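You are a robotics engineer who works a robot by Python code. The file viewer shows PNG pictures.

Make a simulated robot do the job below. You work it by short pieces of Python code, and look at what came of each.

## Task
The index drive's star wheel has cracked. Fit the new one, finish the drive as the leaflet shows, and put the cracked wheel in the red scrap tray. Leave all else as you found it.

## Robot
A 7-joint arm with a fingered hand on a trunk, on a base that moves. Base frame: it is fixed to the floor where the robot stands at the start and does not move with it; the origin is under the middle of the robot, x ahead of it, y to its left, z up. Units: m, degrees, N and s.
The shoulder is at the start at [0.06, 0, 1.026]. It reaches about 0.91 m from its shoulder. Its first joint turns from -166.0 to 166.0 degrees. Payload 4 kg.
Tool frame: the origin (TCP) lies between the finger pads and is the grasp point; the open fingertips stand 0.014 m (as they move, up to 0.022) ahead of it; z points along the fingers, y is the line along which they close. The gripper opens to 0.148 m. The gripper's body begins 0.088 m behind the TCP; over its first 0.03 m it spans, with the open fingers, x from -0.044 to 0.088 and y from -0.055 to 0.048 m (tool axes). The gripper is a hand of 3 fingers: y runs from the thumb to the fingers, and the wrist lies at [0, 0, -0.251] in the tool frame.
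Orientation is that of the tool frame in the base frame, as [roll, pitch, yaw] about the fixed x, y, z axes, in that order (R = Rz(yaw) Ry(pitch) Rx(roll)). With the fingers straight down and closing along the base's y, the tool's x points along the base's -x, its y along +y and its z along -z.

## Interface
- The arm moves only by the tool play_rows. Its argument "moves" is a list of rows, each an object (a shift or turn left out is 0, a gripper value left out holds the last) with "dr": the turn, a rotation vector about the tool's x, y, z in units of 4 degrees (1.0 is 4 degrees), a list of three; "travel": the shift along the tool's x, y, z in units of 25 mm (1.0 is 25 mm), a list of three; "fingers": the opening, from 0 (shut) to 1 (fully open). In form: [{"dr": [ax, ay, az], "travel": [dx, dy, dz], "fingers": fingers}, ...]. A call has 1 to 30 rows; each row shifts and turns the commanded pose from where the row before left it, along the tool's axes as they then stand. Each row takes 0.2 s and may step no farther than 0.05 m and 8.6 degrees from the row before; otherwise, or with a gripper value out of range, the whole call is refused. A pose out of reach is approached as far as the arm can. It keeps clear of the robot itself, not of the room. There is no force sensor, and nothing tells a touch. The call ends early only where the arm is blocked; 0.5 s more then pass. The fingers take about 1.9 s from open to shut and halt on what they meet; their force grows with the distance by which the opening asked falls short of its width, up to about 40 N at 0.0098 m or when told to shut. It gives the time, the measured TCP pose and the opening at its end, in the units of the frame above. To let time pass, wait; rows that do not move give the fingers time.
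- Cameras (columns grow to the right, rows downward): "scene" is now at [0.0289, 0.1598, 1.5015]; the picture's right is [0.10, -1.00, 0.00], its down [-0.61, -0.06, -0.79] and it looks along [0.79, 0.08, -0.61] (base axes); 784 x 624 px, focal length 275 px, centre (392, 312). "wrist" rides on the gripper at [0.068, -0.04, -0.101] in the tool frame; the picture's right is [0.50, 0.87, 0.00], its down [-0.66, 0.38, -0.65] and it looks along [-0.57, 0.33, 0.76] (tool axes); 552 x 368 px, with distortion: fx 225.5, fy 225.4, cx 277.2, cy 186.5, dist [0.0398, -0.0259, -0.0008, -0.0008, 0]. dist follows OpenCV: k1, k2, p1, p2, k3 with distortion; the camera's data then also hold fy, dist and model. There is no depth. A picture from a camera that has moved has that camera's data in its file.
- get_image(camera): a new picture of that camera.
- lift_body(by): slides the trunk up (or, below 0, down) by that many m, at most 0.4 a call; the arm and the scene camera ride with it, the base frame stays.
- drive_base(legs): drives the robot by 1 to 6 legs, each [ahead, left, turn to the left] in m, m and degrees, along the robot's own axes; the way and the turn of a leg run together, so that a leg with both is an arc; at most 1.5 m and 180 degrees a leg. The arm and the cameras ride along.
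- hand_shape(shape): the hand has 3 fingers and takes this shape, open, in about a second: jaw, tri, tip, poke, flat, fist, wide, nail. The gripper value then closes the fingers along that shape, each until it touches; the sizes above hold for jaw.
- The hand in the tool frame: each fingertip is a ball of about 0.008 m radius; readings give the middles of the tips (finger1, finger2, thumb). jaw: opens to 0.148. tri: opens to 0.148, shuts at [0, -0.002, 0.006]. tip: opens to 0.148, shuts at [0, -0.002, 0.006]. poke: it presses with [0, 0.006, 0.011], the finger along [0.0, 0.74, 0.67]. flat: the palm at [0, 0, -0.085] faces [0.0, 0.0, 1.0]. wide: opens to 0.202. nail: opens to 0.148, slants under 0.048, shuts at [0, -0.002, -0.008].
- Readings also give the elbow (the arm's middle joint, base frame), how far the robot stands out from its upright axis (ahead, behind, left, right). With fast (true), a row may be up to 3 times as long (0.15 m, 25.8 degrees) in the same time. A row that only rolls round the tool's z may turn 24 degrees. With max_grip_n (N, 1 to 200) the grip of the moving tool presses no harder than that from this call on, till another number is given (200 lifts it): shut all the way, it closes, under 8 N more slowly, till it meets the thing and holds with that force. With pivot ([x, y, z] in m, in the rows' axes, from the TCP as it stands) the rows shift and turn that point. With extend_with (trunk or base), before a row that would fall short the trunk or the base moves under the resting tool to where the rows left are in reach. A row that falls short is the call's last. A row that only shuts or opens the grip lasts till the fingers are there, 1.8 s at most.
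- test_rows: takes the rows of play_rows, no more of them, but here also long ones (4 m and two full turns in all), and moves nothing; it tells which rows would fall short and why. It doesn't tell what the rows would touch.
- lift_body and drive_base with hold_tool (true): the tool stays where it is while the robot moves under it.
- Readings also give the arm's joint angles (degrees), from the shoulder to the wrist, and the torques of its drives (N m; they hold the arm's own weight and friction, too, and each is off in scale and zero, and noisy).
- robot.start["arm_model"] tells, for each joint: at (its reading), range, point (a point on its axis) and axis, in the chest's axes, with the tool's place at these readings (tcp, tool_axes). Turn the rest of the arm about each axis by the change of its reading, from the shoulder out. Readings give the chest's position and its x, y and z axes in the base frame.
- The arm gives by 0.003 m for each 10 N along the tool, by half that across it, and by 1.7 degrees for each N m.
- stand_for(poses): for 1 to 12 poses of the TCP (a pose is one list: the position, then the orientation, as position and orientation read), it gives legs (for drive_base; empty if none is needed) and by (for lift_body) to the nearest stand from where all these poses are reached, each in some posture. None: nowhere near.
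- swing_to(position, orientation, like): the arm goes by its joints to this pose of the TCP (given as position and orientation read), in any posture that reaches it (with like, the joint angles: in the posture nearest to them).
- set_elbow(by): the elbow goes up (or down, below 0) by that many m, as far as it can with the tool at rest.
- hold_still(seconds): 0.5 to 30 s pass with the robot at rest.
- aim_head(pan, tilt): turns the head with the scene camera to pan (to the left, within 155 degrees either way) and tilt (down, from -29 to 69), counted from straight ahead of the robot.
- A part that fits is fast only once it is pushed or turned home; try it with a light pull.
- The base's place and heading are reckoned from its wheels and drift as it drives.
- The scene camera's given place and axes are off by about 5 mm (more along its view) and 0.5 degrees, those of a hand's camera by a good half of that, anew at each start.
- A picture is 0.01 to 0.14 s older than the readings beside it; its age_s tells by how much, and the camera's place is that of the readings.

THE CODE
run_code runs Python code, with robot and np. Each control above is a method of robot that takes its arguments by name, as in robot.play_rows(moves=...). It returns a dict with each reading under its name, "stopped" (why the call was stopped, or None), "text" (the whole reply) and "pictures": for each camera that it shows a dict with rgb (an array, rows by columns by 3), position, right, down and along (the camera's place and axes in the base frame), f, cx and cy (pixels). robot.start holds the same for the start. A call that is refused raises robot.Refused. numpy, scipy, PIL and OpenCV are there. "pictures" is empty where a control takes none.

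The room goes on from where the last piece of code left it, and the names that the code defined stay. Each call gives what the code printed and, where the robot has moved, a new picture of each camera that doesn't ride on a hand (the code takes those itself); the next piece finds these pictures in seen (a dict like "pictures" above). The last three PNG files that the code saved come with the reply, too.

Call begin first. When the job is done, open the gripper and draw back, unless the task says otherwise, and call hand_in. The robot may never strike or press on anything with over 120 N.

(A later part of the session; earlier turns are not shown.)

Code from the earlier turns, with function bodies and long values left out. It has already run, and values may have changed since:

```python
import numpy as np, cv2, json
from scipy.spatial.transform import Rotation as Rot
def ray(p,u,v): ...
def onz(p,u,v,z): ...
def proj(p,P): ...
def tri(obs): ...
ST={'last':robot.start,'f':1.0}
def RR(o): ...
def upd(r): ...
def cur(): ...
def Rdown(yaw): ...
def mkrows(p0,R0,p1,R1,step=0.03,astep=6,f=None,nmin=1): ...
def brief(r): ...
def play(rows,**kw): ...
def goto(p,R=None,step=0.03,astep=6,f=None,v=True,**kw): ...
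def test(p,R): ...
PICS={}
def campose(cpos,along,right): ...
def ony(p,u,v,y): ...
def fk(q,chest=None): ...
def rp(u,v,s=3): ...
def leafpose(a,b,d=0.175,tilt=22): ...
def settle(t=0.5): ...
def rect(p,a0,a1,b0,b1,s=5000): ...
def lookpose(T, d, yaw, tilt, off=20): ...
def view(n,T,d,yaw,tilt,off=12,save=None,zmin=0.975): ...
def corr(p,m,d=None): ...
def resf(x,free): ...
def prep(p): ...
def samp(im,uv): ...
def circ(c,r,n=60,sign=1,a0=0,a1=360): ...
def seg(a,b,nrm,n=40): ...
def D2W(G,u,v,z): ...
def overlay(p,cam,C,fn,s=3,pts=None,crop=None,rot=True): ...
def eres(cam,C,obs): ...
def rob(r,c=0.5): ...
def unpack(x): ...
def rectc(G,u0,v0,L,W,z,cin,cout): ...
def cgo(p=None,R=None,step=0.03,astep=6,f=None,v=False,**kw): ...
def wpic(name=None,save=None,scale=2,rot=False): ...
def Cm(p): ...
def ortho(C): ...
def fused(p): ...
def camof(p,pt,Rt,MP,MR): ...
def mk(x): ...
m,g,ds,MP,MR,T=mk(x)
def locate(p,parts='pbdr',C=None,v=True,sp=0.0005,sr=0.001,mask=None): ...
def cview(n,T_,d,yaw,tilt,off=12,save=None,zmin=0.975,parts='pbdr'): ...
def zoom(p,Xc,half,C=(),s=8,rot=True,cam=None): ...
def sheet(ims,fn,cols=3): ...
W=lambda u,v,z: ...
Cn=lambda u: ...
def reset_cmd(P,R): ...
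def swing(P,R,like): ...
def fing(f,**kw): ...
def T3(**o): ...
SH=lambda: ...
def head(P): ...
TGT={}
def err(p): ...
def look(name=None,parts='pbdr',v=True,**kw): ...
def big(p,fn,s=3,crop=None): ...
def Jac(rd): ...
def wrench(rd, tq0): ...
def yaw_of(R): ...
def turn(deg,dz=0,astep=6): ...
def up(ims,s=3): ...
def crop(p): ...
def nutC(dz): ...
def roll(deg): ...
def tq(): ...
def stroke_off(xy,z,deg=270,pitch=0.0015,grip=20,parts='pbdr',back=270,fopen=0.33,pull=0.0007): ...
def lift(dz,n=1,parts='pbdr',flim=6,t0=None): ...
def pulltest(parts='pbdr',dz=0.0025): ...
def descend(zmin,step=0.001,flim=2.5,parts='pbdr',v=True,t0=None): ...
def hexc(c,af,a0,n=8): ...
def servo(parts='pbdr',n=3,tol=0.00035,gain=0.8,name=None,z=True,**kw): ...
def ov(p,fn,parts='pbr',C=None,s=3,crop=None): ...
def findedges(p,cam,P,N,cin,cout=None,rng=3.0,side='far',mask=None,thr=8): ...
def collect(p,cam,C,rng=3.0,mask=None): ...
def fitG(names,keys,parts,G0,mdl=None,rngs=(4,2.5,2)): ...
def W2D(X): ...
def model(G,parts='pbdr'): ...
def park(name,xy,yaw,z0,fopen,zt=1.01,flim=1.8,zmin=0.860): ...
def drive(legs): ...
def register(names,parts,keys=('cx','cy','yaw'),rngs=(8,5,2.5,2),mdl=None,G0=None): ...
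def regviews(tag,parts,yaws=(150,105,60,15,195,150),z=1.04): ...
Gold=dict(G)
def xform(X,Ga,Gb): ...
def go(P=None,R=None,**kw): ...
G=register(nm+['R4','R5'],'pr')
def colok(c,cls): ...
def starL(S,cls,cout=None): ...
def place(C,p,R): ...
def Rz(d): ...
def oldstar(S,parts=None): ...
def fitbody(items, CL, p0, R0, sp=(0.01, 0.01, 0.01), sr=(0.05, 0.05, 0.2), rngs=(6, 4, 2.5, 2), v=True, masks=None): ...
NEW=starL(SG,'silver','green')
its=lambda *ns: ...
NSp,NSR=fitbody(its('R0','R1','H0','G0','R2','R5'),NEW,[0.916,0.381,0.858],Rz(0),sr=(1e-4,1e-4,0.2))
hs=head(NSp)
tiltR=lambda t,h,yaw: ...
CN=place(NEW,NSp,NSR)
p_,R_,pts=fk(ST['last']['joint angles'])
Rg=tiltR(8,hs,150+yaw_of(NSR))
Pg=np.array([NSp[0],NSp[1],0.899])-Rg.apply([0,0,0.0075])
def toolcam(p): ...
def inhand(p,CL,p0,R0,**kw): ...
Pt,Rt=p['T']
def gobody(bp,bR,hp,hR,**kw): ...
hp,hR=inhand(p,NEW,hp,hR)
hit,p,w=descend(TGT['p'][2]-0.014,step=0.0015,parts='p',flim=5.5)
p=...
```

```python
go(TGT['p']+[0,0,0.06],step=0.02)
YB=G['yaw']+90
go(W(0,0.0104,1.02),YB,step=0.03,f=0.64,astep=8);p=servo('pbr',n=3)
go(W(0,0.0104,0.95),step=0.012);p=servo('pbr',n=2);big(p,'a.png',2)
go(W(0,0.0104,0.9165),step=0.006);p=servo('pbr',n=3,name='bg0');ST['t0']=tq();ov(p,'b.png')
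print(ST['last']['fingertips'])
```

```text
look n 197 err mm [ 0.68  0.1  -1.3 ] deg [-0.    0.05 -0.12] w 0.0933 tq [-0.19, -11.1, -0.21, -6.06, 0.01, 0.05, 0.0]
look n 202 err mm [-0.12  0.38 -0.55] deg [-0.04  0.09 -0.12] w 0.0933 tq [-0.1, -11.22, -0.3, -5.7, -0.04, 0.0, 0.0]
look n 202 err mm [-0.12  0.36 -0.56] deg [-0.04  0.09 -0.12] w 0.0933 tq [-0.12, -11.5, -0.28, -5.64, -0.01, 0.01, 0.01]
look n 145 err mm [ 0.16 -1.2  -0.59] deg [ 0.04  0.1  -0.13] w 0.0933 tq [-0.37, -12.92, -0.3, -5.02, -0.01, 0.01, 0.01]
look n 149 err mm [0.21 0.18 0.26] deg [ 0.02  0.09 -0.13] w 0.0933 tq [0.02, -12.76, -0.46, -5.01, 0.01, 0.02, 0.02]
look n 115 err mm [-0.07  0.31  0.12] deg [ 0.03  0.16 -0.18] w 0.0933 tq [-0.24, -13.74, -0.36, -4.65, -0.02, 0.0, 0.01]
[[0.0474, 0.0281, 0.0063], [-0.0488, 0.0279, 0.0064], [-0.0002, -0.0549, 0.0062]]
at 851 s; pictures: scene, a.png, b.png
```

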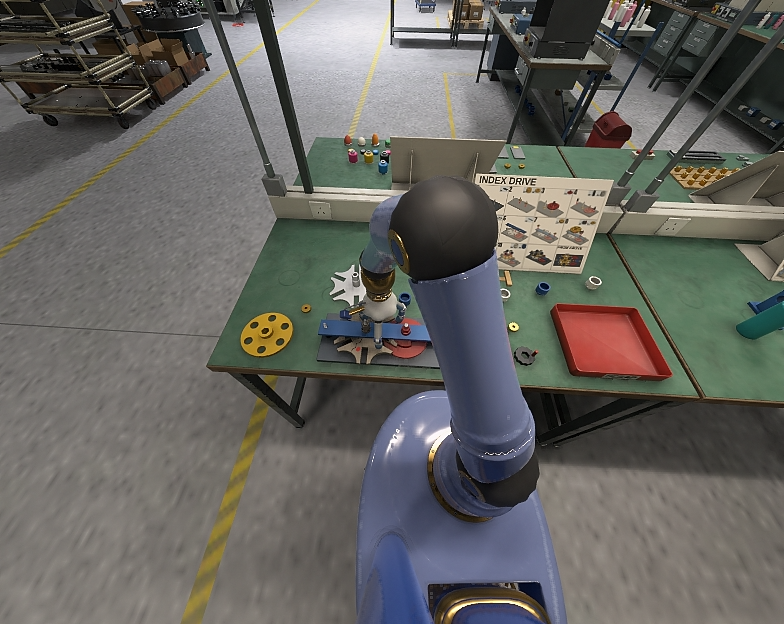

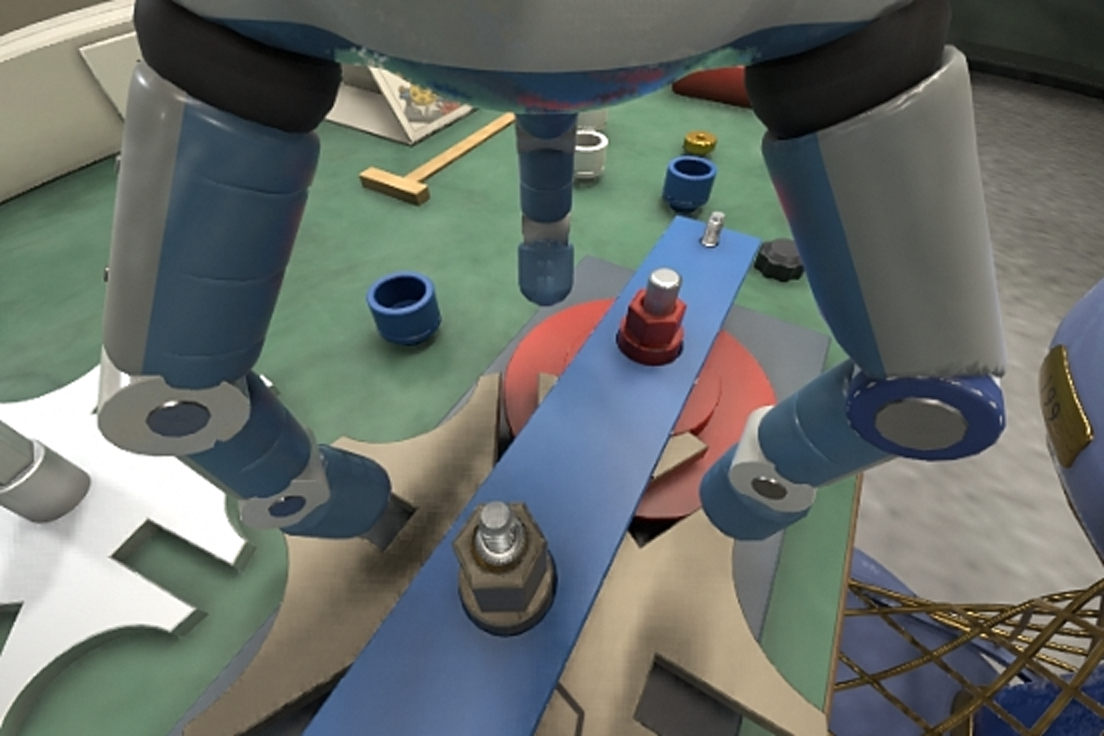

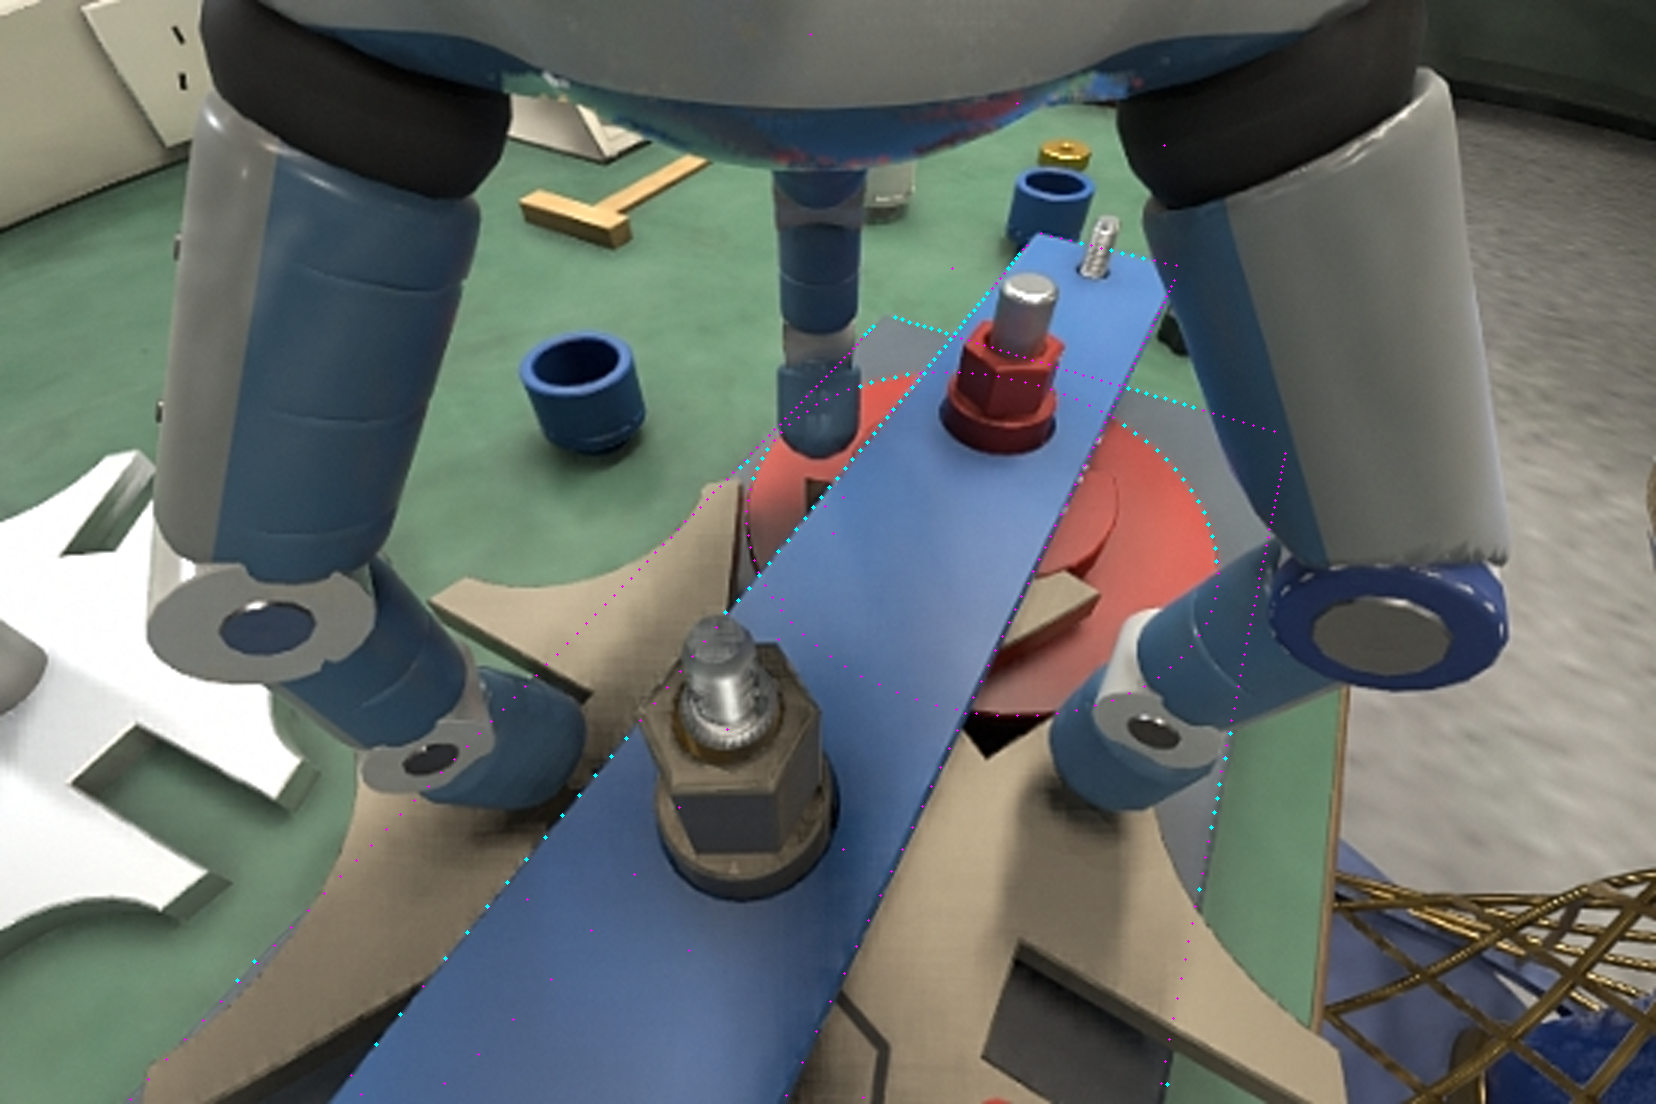

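```python
def bridgeL():
    L,Wd=G['bL'],G['bW'];c=lambda a,b:np.array([a*L/2,b*Wd/2,0]);ex_,ey_=np.array([1.,0,0]),np.array([0,1.,0])
    return [(*seg(c(-1,1),c(1,1),ey_,120),'blue',None),(*seg(c(-1,-1),c(1,-1),-ey_,120),'blue',None),(*seg(c(-1,-1),c(-1,1),-ex_,20),'blue',None),(*seg(c(1,-1),c(1,1),ex_,20),'blue',None)]
BRL=bridgeL()   # local x = +u (right), y = +v (back), z up, origin at top centre
RD=lambda:Rz(G['yaw']-90)
fing(0,max_grip_n=22);p=look('bg1','pr');print(wrench(ST['last'],ST['t0']),ST['last']['fingertips'])
def body_in_drive(p,CL,p0,R0,**kw):
    P,R=fitbody([(p,p['cam'])],CL,p0,R0,v=False,**kw);print('  body uvz',W2D(P).round(5),'rpy',(RD().inv()*R).as_euler('xyz',degrees=True).round(2),'n',sum(len(o[1]) for o in ST['fobs'][0]));return P,R
bP,bR=body_in_drive(p,BRL,W(0,0,G['zb']),RD(),sp=(0.001,0.001,0.001),sr=(0.01,0.01,0.01))
for k in range(4):
    p,w=lift(0.002,1,'pr');bP,bR=body_in_drive(p,BRL,bP+[0,0,0.0015],bR,sp=(0.001,0.001,0.001),sr=(0.01,0.01,0.01))
    if abs(w[2])>12: break
big(p,'a.png')
```

```text
look n 45 err mm [0.42 0.15 0.37] deg [ 0.03  0.1  -0.1 ] w 0.0631 tq [-0.77, -13.0, 0.18, -4.29, 0.23, 0.28, 0.05]
[-1.2653  0.9629 -1.0236 -0.0488] [[0.0361, 0.0209, 0.0056], [-0.0287, 0.0183, 0.0065], [-0.0008, -0.0416, 0.0057]]
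  body uvz [ 0.     -0.0003  0.9122] rpy [-0.02 -0.05 -0.03] n 68
  z 0.9185 F [-3.59  1.99 -0.01 -0.1 ] err [ 0.87 -0.49  0.05] w 0.0594
  body uvz [-0.0001 -0.0008  0.9131] rpy [0.02 0.24 0.05] n 70
  z 0.9205 F [-5.33  3.03  0.59 -0.1 ] err [ 1.39 -0.66 -0.3 ] w 0.0555
  body uvz [-0.0003 -0.0014  0.914 ] rpy [0.   0.53 0.19] n 73
  z 0.9225 F [-5.43  4.2  -0.5  -0.04] err [ 1.78 -1.08  0.11] w 0.0487
  body uvz [-0.0004 -0.0017  0.9151] rpy [0.06 0.8  0.34] n 77
  z 0.9245 F [-2.85  3.38 -1.99  0.26] err [ 0.47 -1.24  0.38] w 0.0354
  body uvz [-0.0006 -0.0022  0.916 ] rpy [0.17 1.12 0.45] n 79
at 858 s; pictures: scene, a.png
```

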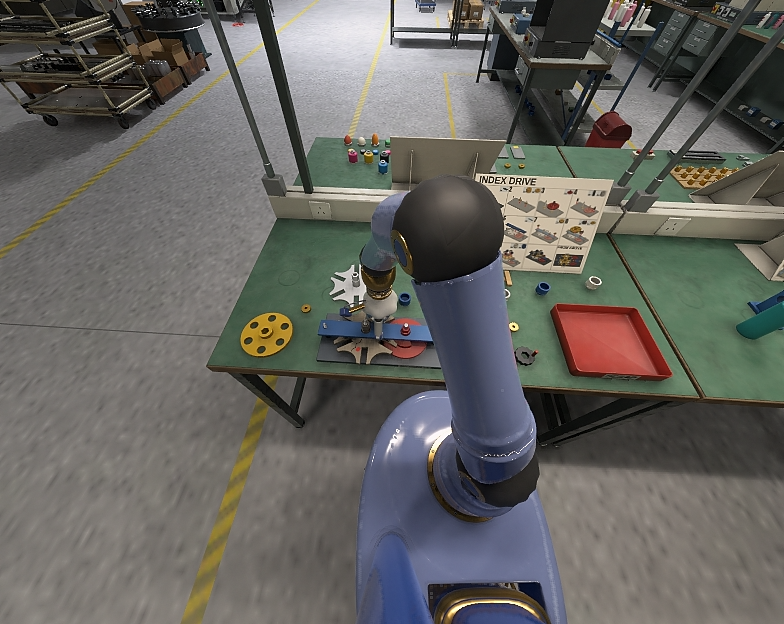

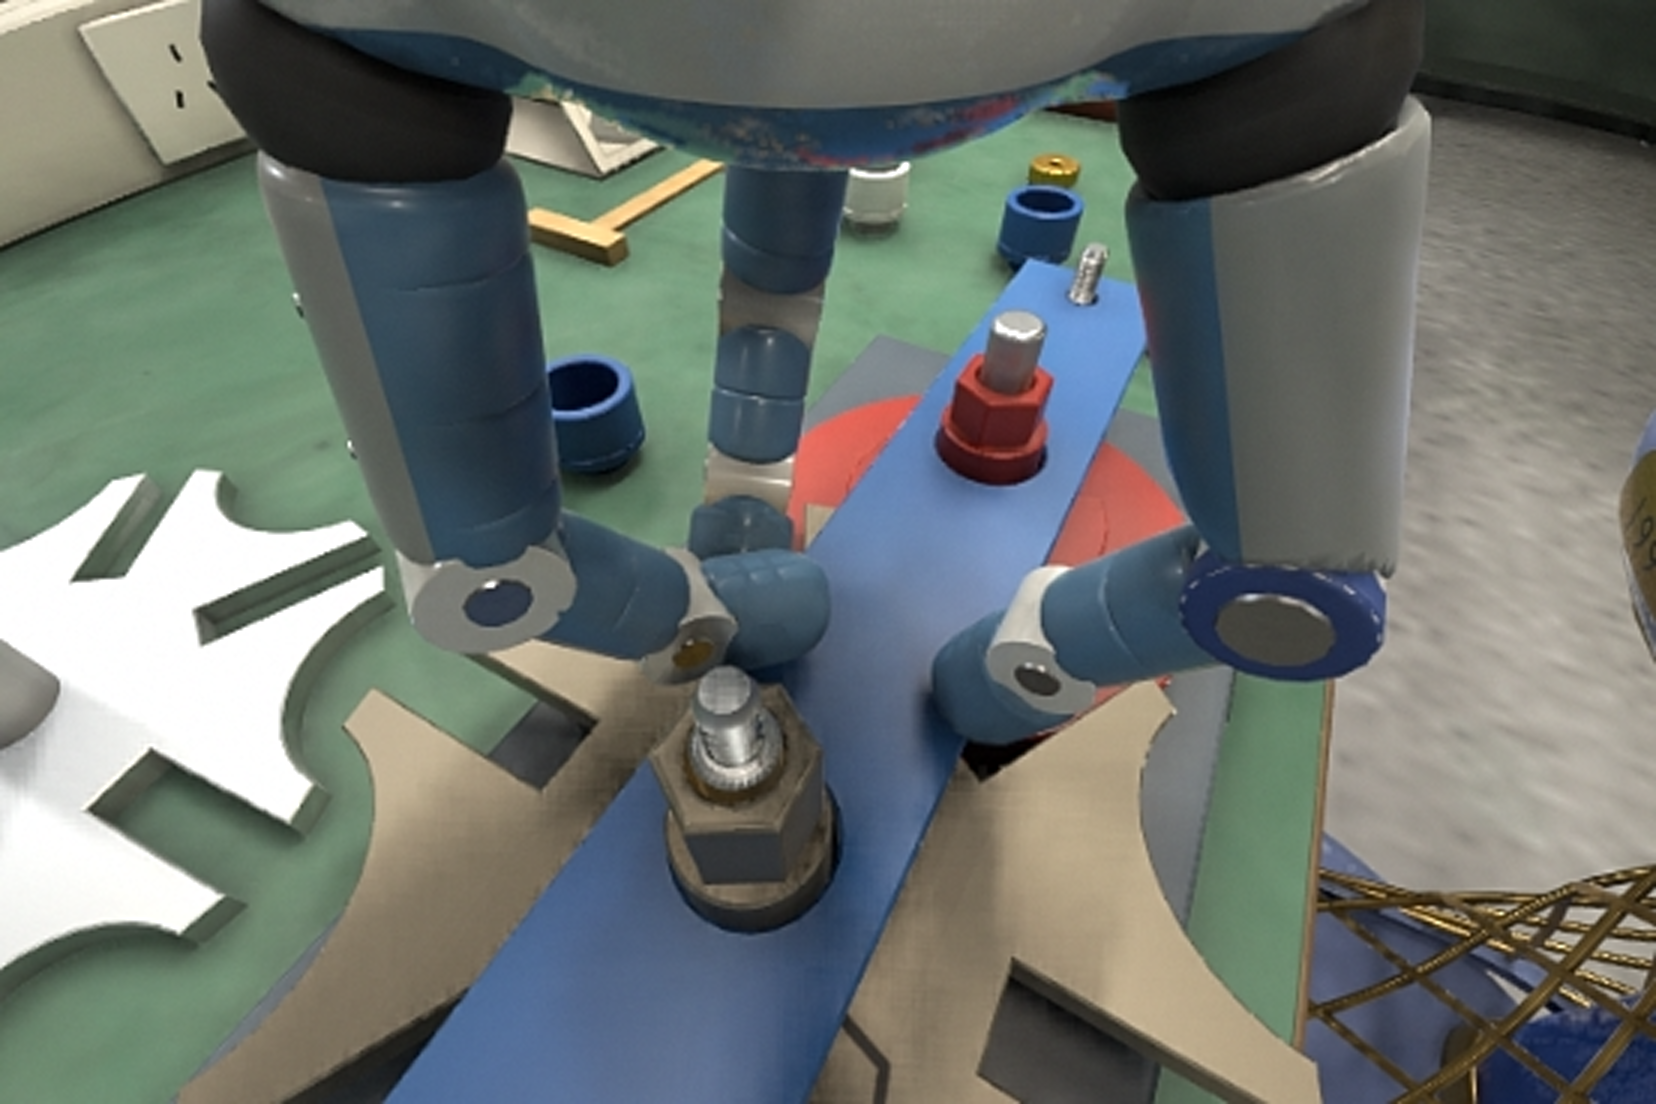

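```python
fing(0.64,max_grip_n=200);p=look('bg2','pr');print(wrench(ST['last'],ST['t0']),ST['last']['fingertips'])
bP,bR=body_in_drive(p,BRL,W(0,0,G['zb']),RD(),sp=(0.001,0.001,0.0002),sr=(0.001,0.001,0.01))
c=PICS['F0']['cam'];Xc=D2W(Gold,G['bL']/2,G['bW']/2,G['zb'])
print(proj(c,Xc),rp(989,803),rp(989,830),[ (z,proj(c,[Xc[0],Xc[1],z])[0]) for z in(0.904,0.905,0.906)])
# fingertip shape check: project the read tip centres, with 8 mm balls
def tipov(p,fn):
    tc=toolcam(p);C=[]
    for t in np.array(p['rd']['fingertips']):
        d=t-tc['position'];d/=np.linalg.norm(d);a=np.cross(d,[0,0,1]);a/=np.linalg.norm(a);b=np.cross(d,a);th=np.linspace(0,2*np.pi,40)[:,None]
        C.append((t+0.008*(np.cos(th)*a+np.sin(th)*b),))
    overlay(p,tc,C,fn,5,None,(130,60,430,260))
tipov(p,'a.png');tipov(PICS['dl1'],'b.png')
```

```text
look n 48 err mm [-0.62  0.36 -0.09] deg [ 0.04  0.12 -0.11] w 0.0978 tq [-0.17, -12.98, -0.42, -4.56, -0.01, -0.02, 0.01]
[ 0.2365 -0.0035 -1.5413 -0.007 ] [[0.0483, 0.0282, 0.0056], [-0.0481, 0.0284, 0.005], [-0.0001, -0.0547, 0.0066]]
  body uvz [ 0.0002 -0.0004  0.9123] rpy [ 0.   -0.    0.06] n 89
[[221.1606  99.5605]] (221.83333333333331, 99.83333333333331) (221.83333333333331, 90.83333333333331) [(0.904, array([221.6067,  89.5938])), (0.905, array([221.5532,  90.7919])), (0.906, array([221.4997,  91.992 ]))]
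at 859 s; pictures: scene, a.png, b.png
```

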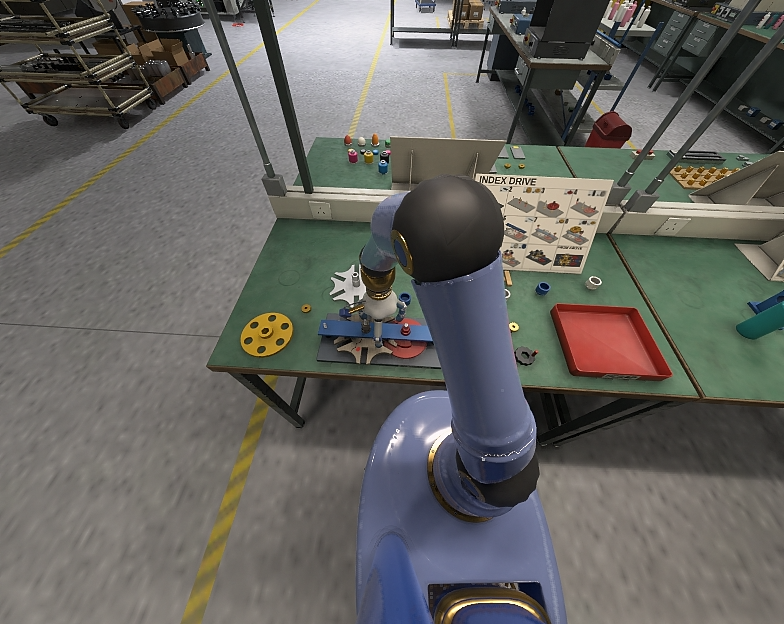

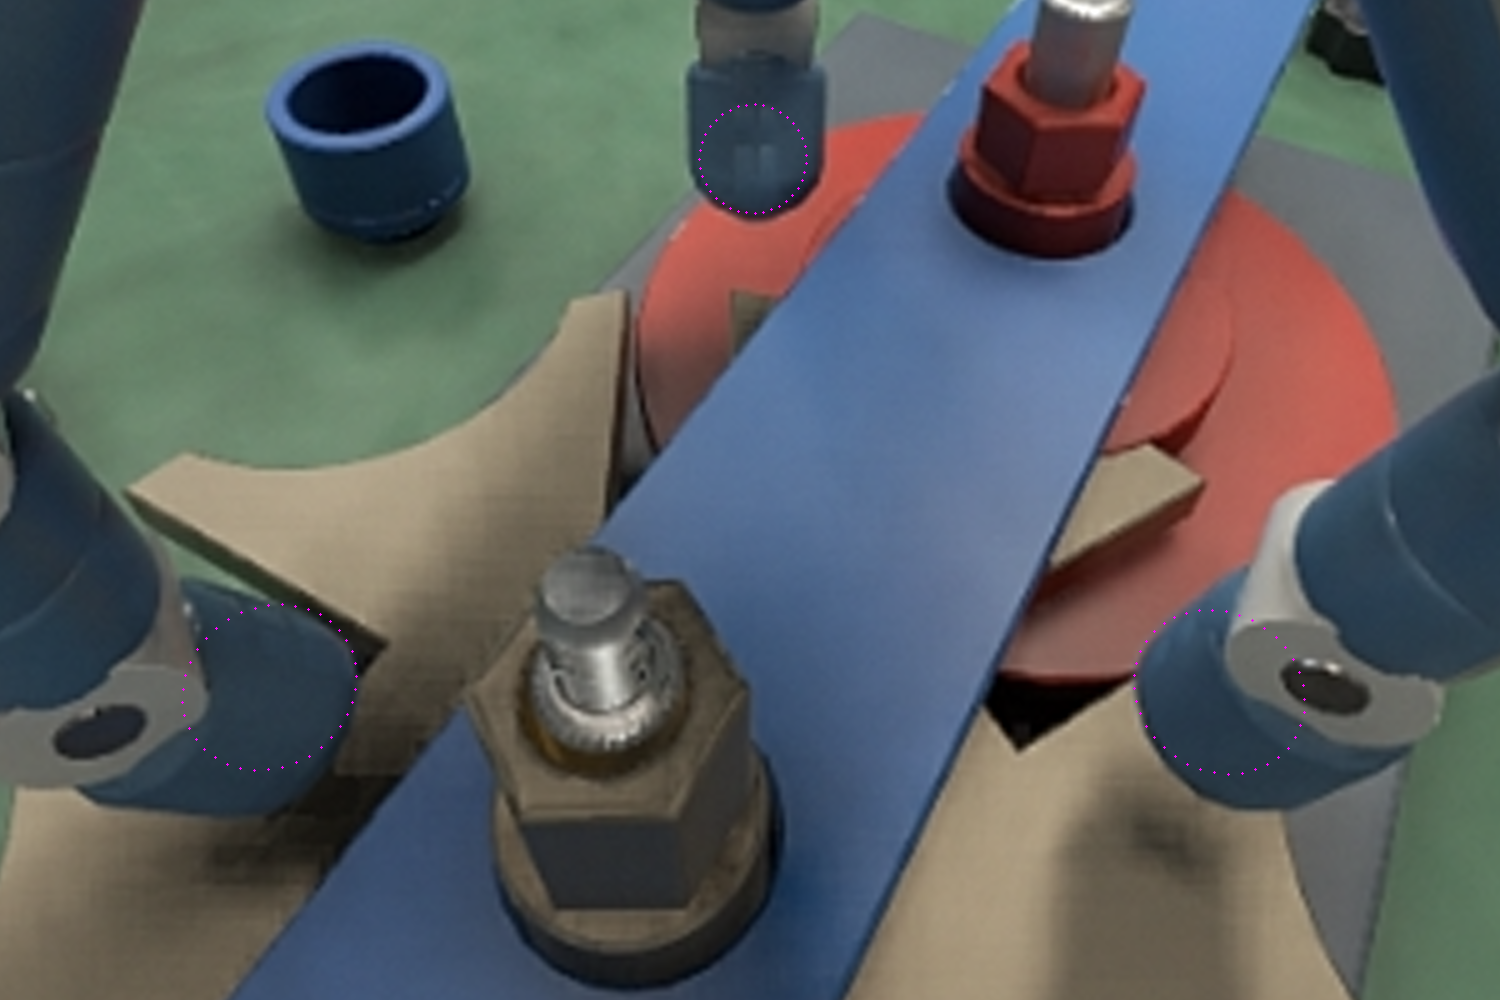

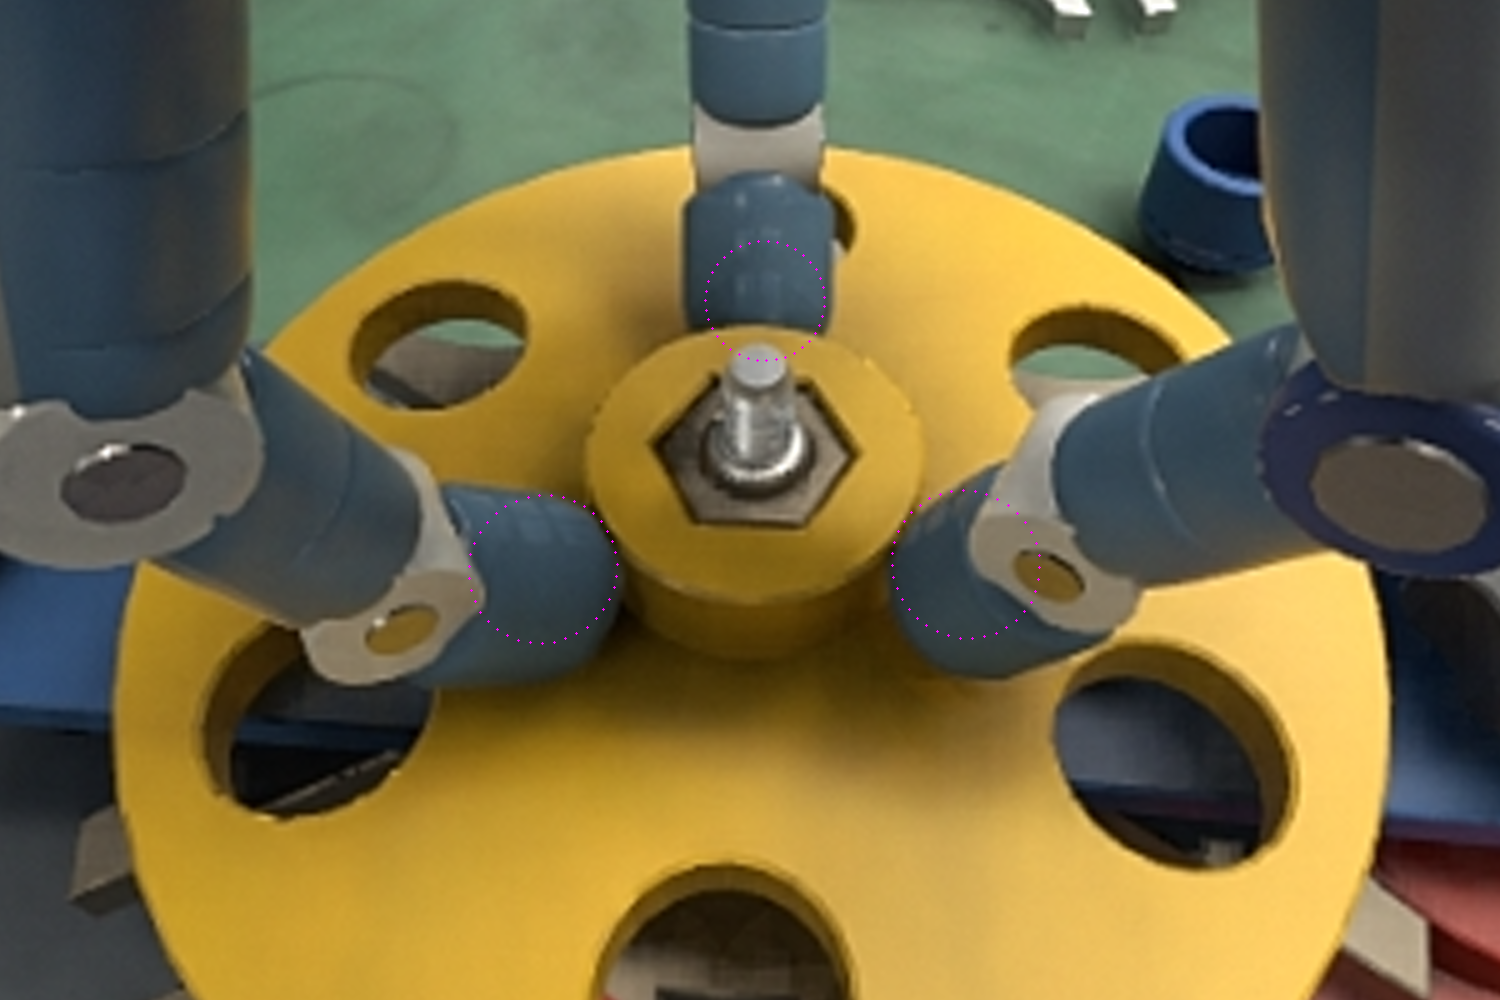

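```python
go(W(0,0.0104,0.9155),step=0.003);p=servo('pbr',n=2);t0=tq()
go(W(0,0.0104,0.9115),step=0.002);p=look('bg3','pbr');print(wrench(ST['last'],t0));ST['t0']=tq()
for f in(0.49,0.455,0.425,0.395):
    fing(f);p=look(None,'pr');print(f,wrench(ST['last'],ST['t0']),ST['last']['fingertips'])
big(p,'a.png')
```

```text
look n 108 err mm [ 0.09  1.01 -0.09] deg [ 0.02  0.21 -0.21] w 0.0978 tq [-0.13, -13.64, -0.49, -4.57, 0.01, 0.0, 0.01]
look n 114 err mm [0.04 0.18 0.65] deg [ 0.08  0.14 -0.16] w 0.0978 tq [-0.31, -13.08, -0.41, -4.67, 0.01, 0.05, -0.01]
look n 98 err mm [0.19 0.27 1.03] deg [ 0.08  0.17 -0.16] w 0.0978 tq [0.01, -13.4, -0.46, -4.45, -0.03, 0.01, -0.02]
[ 0.0813 -0.3938  0.2141  0.0006]
look n 40 err mm [0.04 0.07 0.71] deg [ 0.05  0.14 -0.12] w 0.0725 tq [-0.07, -13.49, -0.32, -4.56, 0.0, 0.02, 0.0]
0.49 [-0.0853  0.2369  0.278  -0.0128] [[0.0375, 0.0217, 0.0059], [-0.0378, 0.0219, 0.0053], [-0.0006, -0.0454, 0.0059]]
look n 40 err mm [-0.02  0.11  0.74] deg [ 0.05  0.15 -0.12] w 0.0673 tq [-0.14, -13.48, -0.6, -4.65, -0.03, -0.07, 0.0]
0.455 [ 0.3044  0.1268  0.1145 -0.0121] [[0.0352, 0.021, 0.0058], [-0.0355, 0.0209, 0.0063], [0.0001, -0.0421, 0.0059]]
look n 42 err mm [ 0.24 -0.11  0.63] deg [ 0.04  0.13 -0.12] w 0.0643 tq [0.04, -13.47, -0.38, -4.37, 0.02, 0.18, -0.01]
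0.425 [-0.6116 -0.0714  0.665  -0.0189] [[0.0332, 0.0187, 0.0056], [-0.0333, 0.0199, 0.0061], [-0.0001, -0.0412, 0.0064]]
look n 37 err mm [0.34 0.5  0.31] deg [ 0.08  0.13 -0.15] w 0.061 tq [-0.26, -12.6, 0.22, -3.8, 0.19, 0.6, -0.01]
0.395 [-2.2632  0.4218 -0.2714 -0.0306] [[0.028, 0.0184, 0.0037], [-0.0276, 0.0179, 0.0049], [0.0, -0.0398, 0.0064]]
at 869 s; pictures: scene, a.png
```

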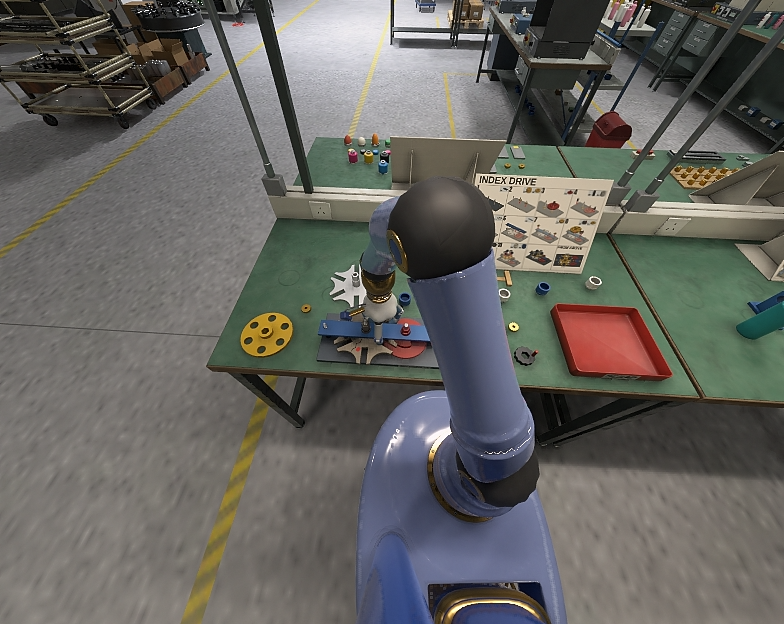

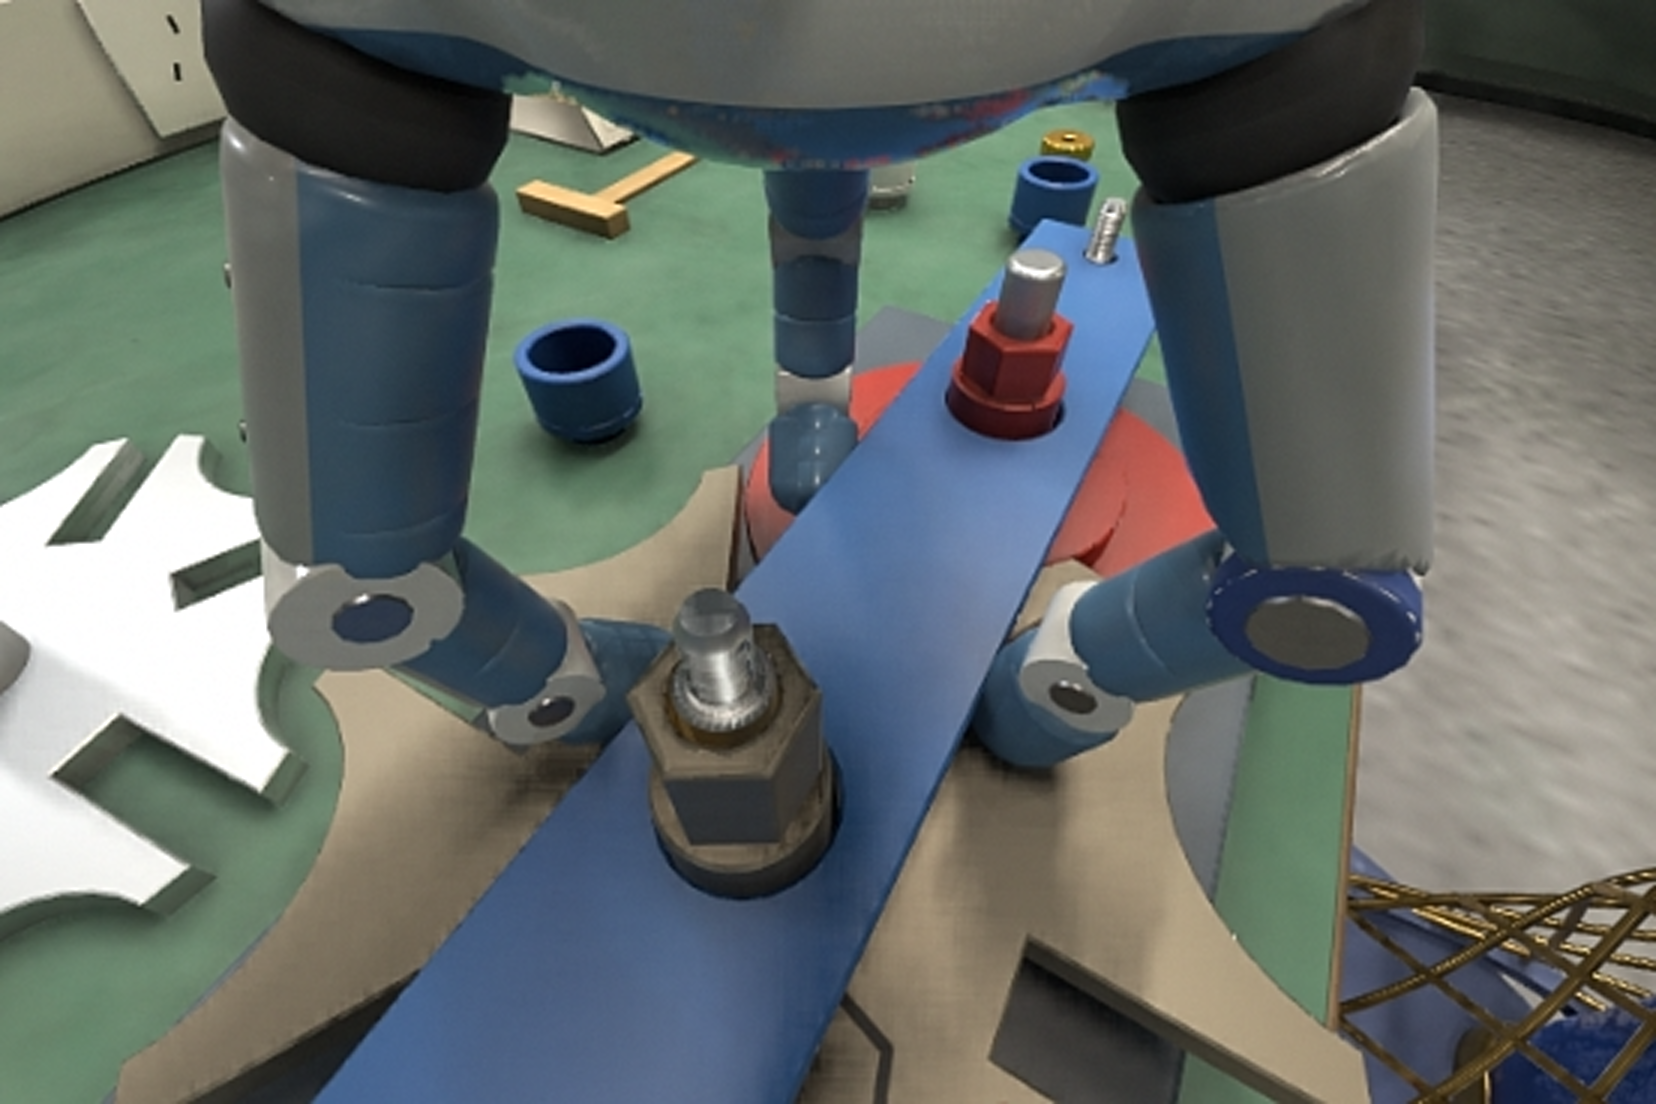

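```python
settle(2);p=look(None,'pr');print(wrench(ST['last'],ST['t0']),ST['last']['fingertips'])
go(W(0,0.0114,0.9115));p=look(None,'pr');print(wrench(ST['last'],ST['t0']),ST['last']['fingertips'])
for k in range(3):
    p,w=lift(0.0015,1,'pr');print(ST['last']['fingertips'])
    if abs(w[2])>12: break
big(p,'a.png')
```

```text
look n 43 err mm [0.71 0.36 0.31] deg [ 0.09  0.13 -0.14] w 0.0611 tq [-0.79, -12.92, 0.25, -2.95, 0.21, 0.71, 0.02]
[-3.1815  0.4299 -0.3519 -0.0437] [[0.0297, 0.0182, 0.0052], [-0.0284, 0.0181, 0.005], [0.0009, -0.041, 0.0057]]
look n 39 err mm [0.   0.29 0.47] deg [ 0.03  0.2  -0.11] w 0.0614 tq [-0.6, -13.8, 0.18, -4.28, 0.1, 0.34, 0.02]
[-1.5873  0.7334  1.529  -0.0165] [[0.0291, 0.0165, 0.0049], [-0.0289, 0.0175, 0.0053], [0.0009, -0.041, 0.0057]]
  z 0.913 F [-1.27  0.79  3.92 -0.03] err [ 0.49  0.25 -0.34] w 0.0614
[[0.0291, 0.0165, 0.0049], [-0.0289, 0.0175, 0.0053], [0.0, -0.0415, 0.0064]]
  z 0.9145 F [-2.67  0.65  4.07 -0.03] err [ 0.34  0.06 -1.06] w 0.0613
[[0.0291, 0.0165, 0.0049], [-0.0289, 0.0175, 0.0053], [-0.0001, -0.0413, 0.0061]]
  z 0.916 F [-0.94  0.14  3.98 -0.04] err [ 0.61  0.47 -0.74] w 0.0613
[[0.0291, 0.0165, 0.0049], [-0.0289, 0.0175, 0.0053], [-0.0005, -0.0423, 0.0056]]
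at 875 s; pictures: scene, a.png
```

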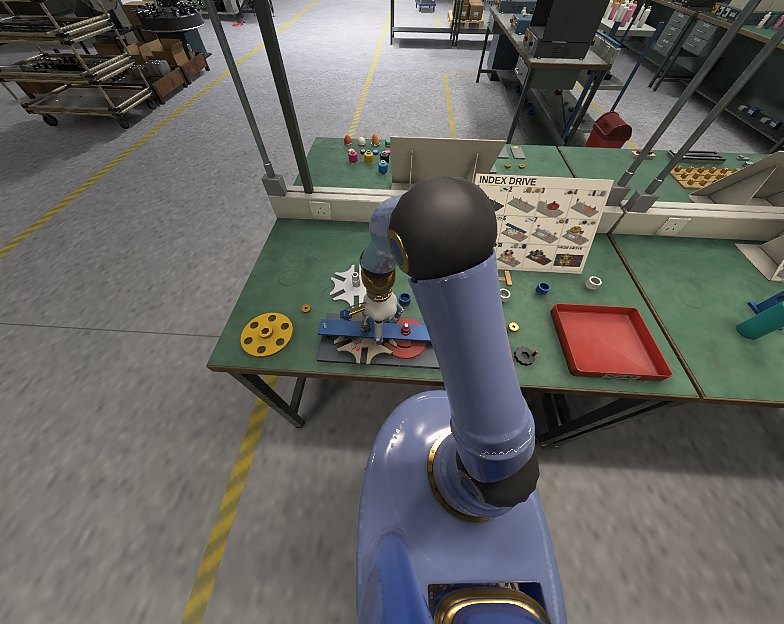

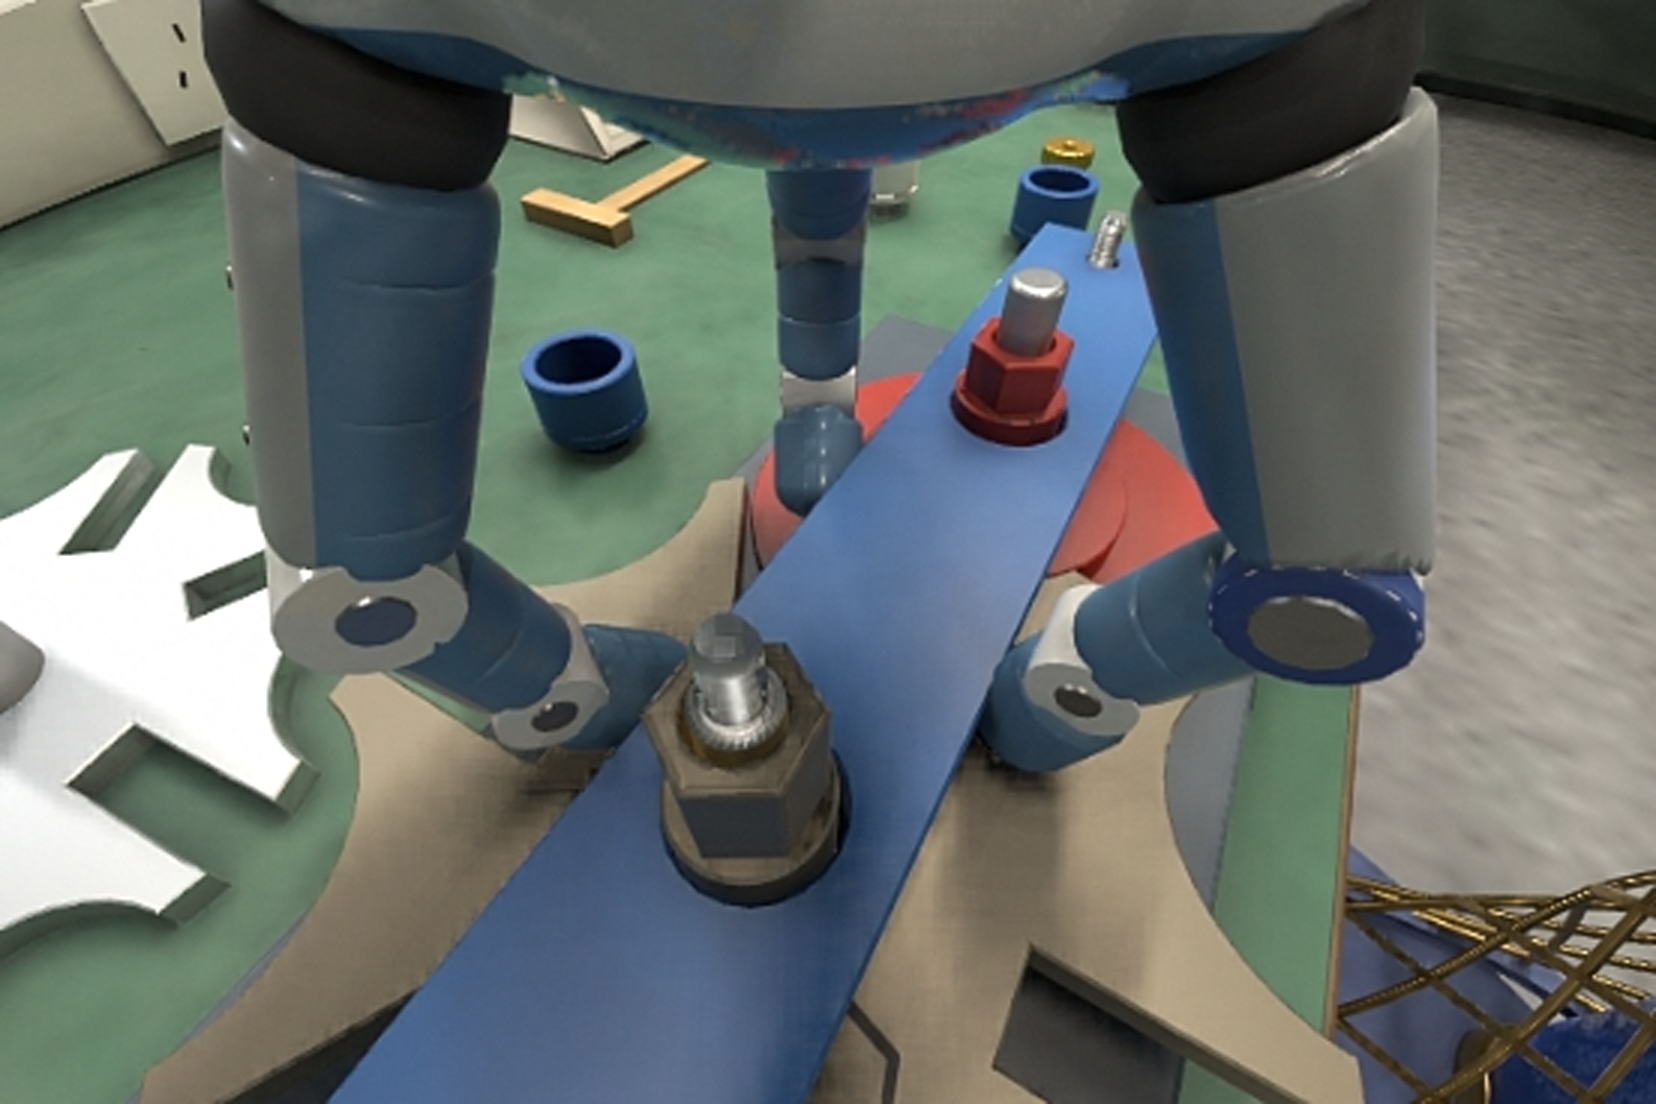

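```python
def clift(dz,n,parts='pr',flim=10,k=0.00025,dead=0.7):
    for i in range(n):
        w=wrench(ST['last'],ST['t0']);d=np.where(np.abs(w[:2])>dead,-k*w[:2],0).clip(-0.0008,0.0008)
        go(TGT['p']+[d[0],d[1],dz],step=0.003);p=look(parts=parts,v=False);w=wrench(ST['last'],ST['t0'])
        print('  uvz',W2D(p['T'][0]).round(4),'F',w.round(2),'w',ST['last']['grip_width'])
        if abs(w[2])>flim: print('force');break
    return p,w
p,w=clift(0.003,6)
if abs(w[2])<7: p,w=clift(0.006,7)
big(p,'a.png');print(ST['last']['fingertips'])
```

```text
uvz [-0.0001  0.012   0.9187] F [-0.24  0.46  3.26 -0.03] w 0.0614
  uvz [-0.0001  0.0117  0.9214] F [-2.18  0.62  3.2  -0.02] w 0.0615
  uvz [0.0004 0.0122 0.9244] F [-0.77 -0.18  2.69 -0.01] w 0.062
  uvz [0.0001 0.0126 0.9273] F [-0.21  0.35  3.17 -0.04] w 0.0618
  uvz [0.0006 0.0125 0.931 ] F [ 0.6   0.31  2.91 -0.05] w 0.0593
  uvz [0.0004 0.0126 0.9336] F [-0.02  0.26  3.1  -0.01] w 0.0575
  uvz [0.0002 0.0118 0.9406] F [ 3.   -0.22 -0.27 -0.  ] w 0.0594
  uvz [-0.0003  0.0111  0.9464] F [ 0.28  0.4  -0.55  0.02] w 0.0596
  uvz [0.0008 0.0114 0.9526] F [ 0.5   0.46 -0.88  0.  ] w 0.0596
  uvz [0.0003 0.0112 0.958 ] F [ 0.4   0.47 -0.96 -0.01] w 0.0596
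  uvz [-0.0002  0.0113  0.9642] F [ 0.45  0.52 -1.03 -0.01] w 0.0596
  uvz [0.0001 0.0114 0.9708] F [ 0.54  0.58 -0.82 -0.01] w 0.0596
  uvz [0.0001 0.0114 0.9764] F [ 0.53  0.43 -0.57  0.  ] w 0.0596
[[0.0317, 0.0175, 0.0054], [-0.0325, 0.018, 0.0058], [0.0002, -0.0362, 0.0049]]
at 892 s; pictures: scene, a.png
```

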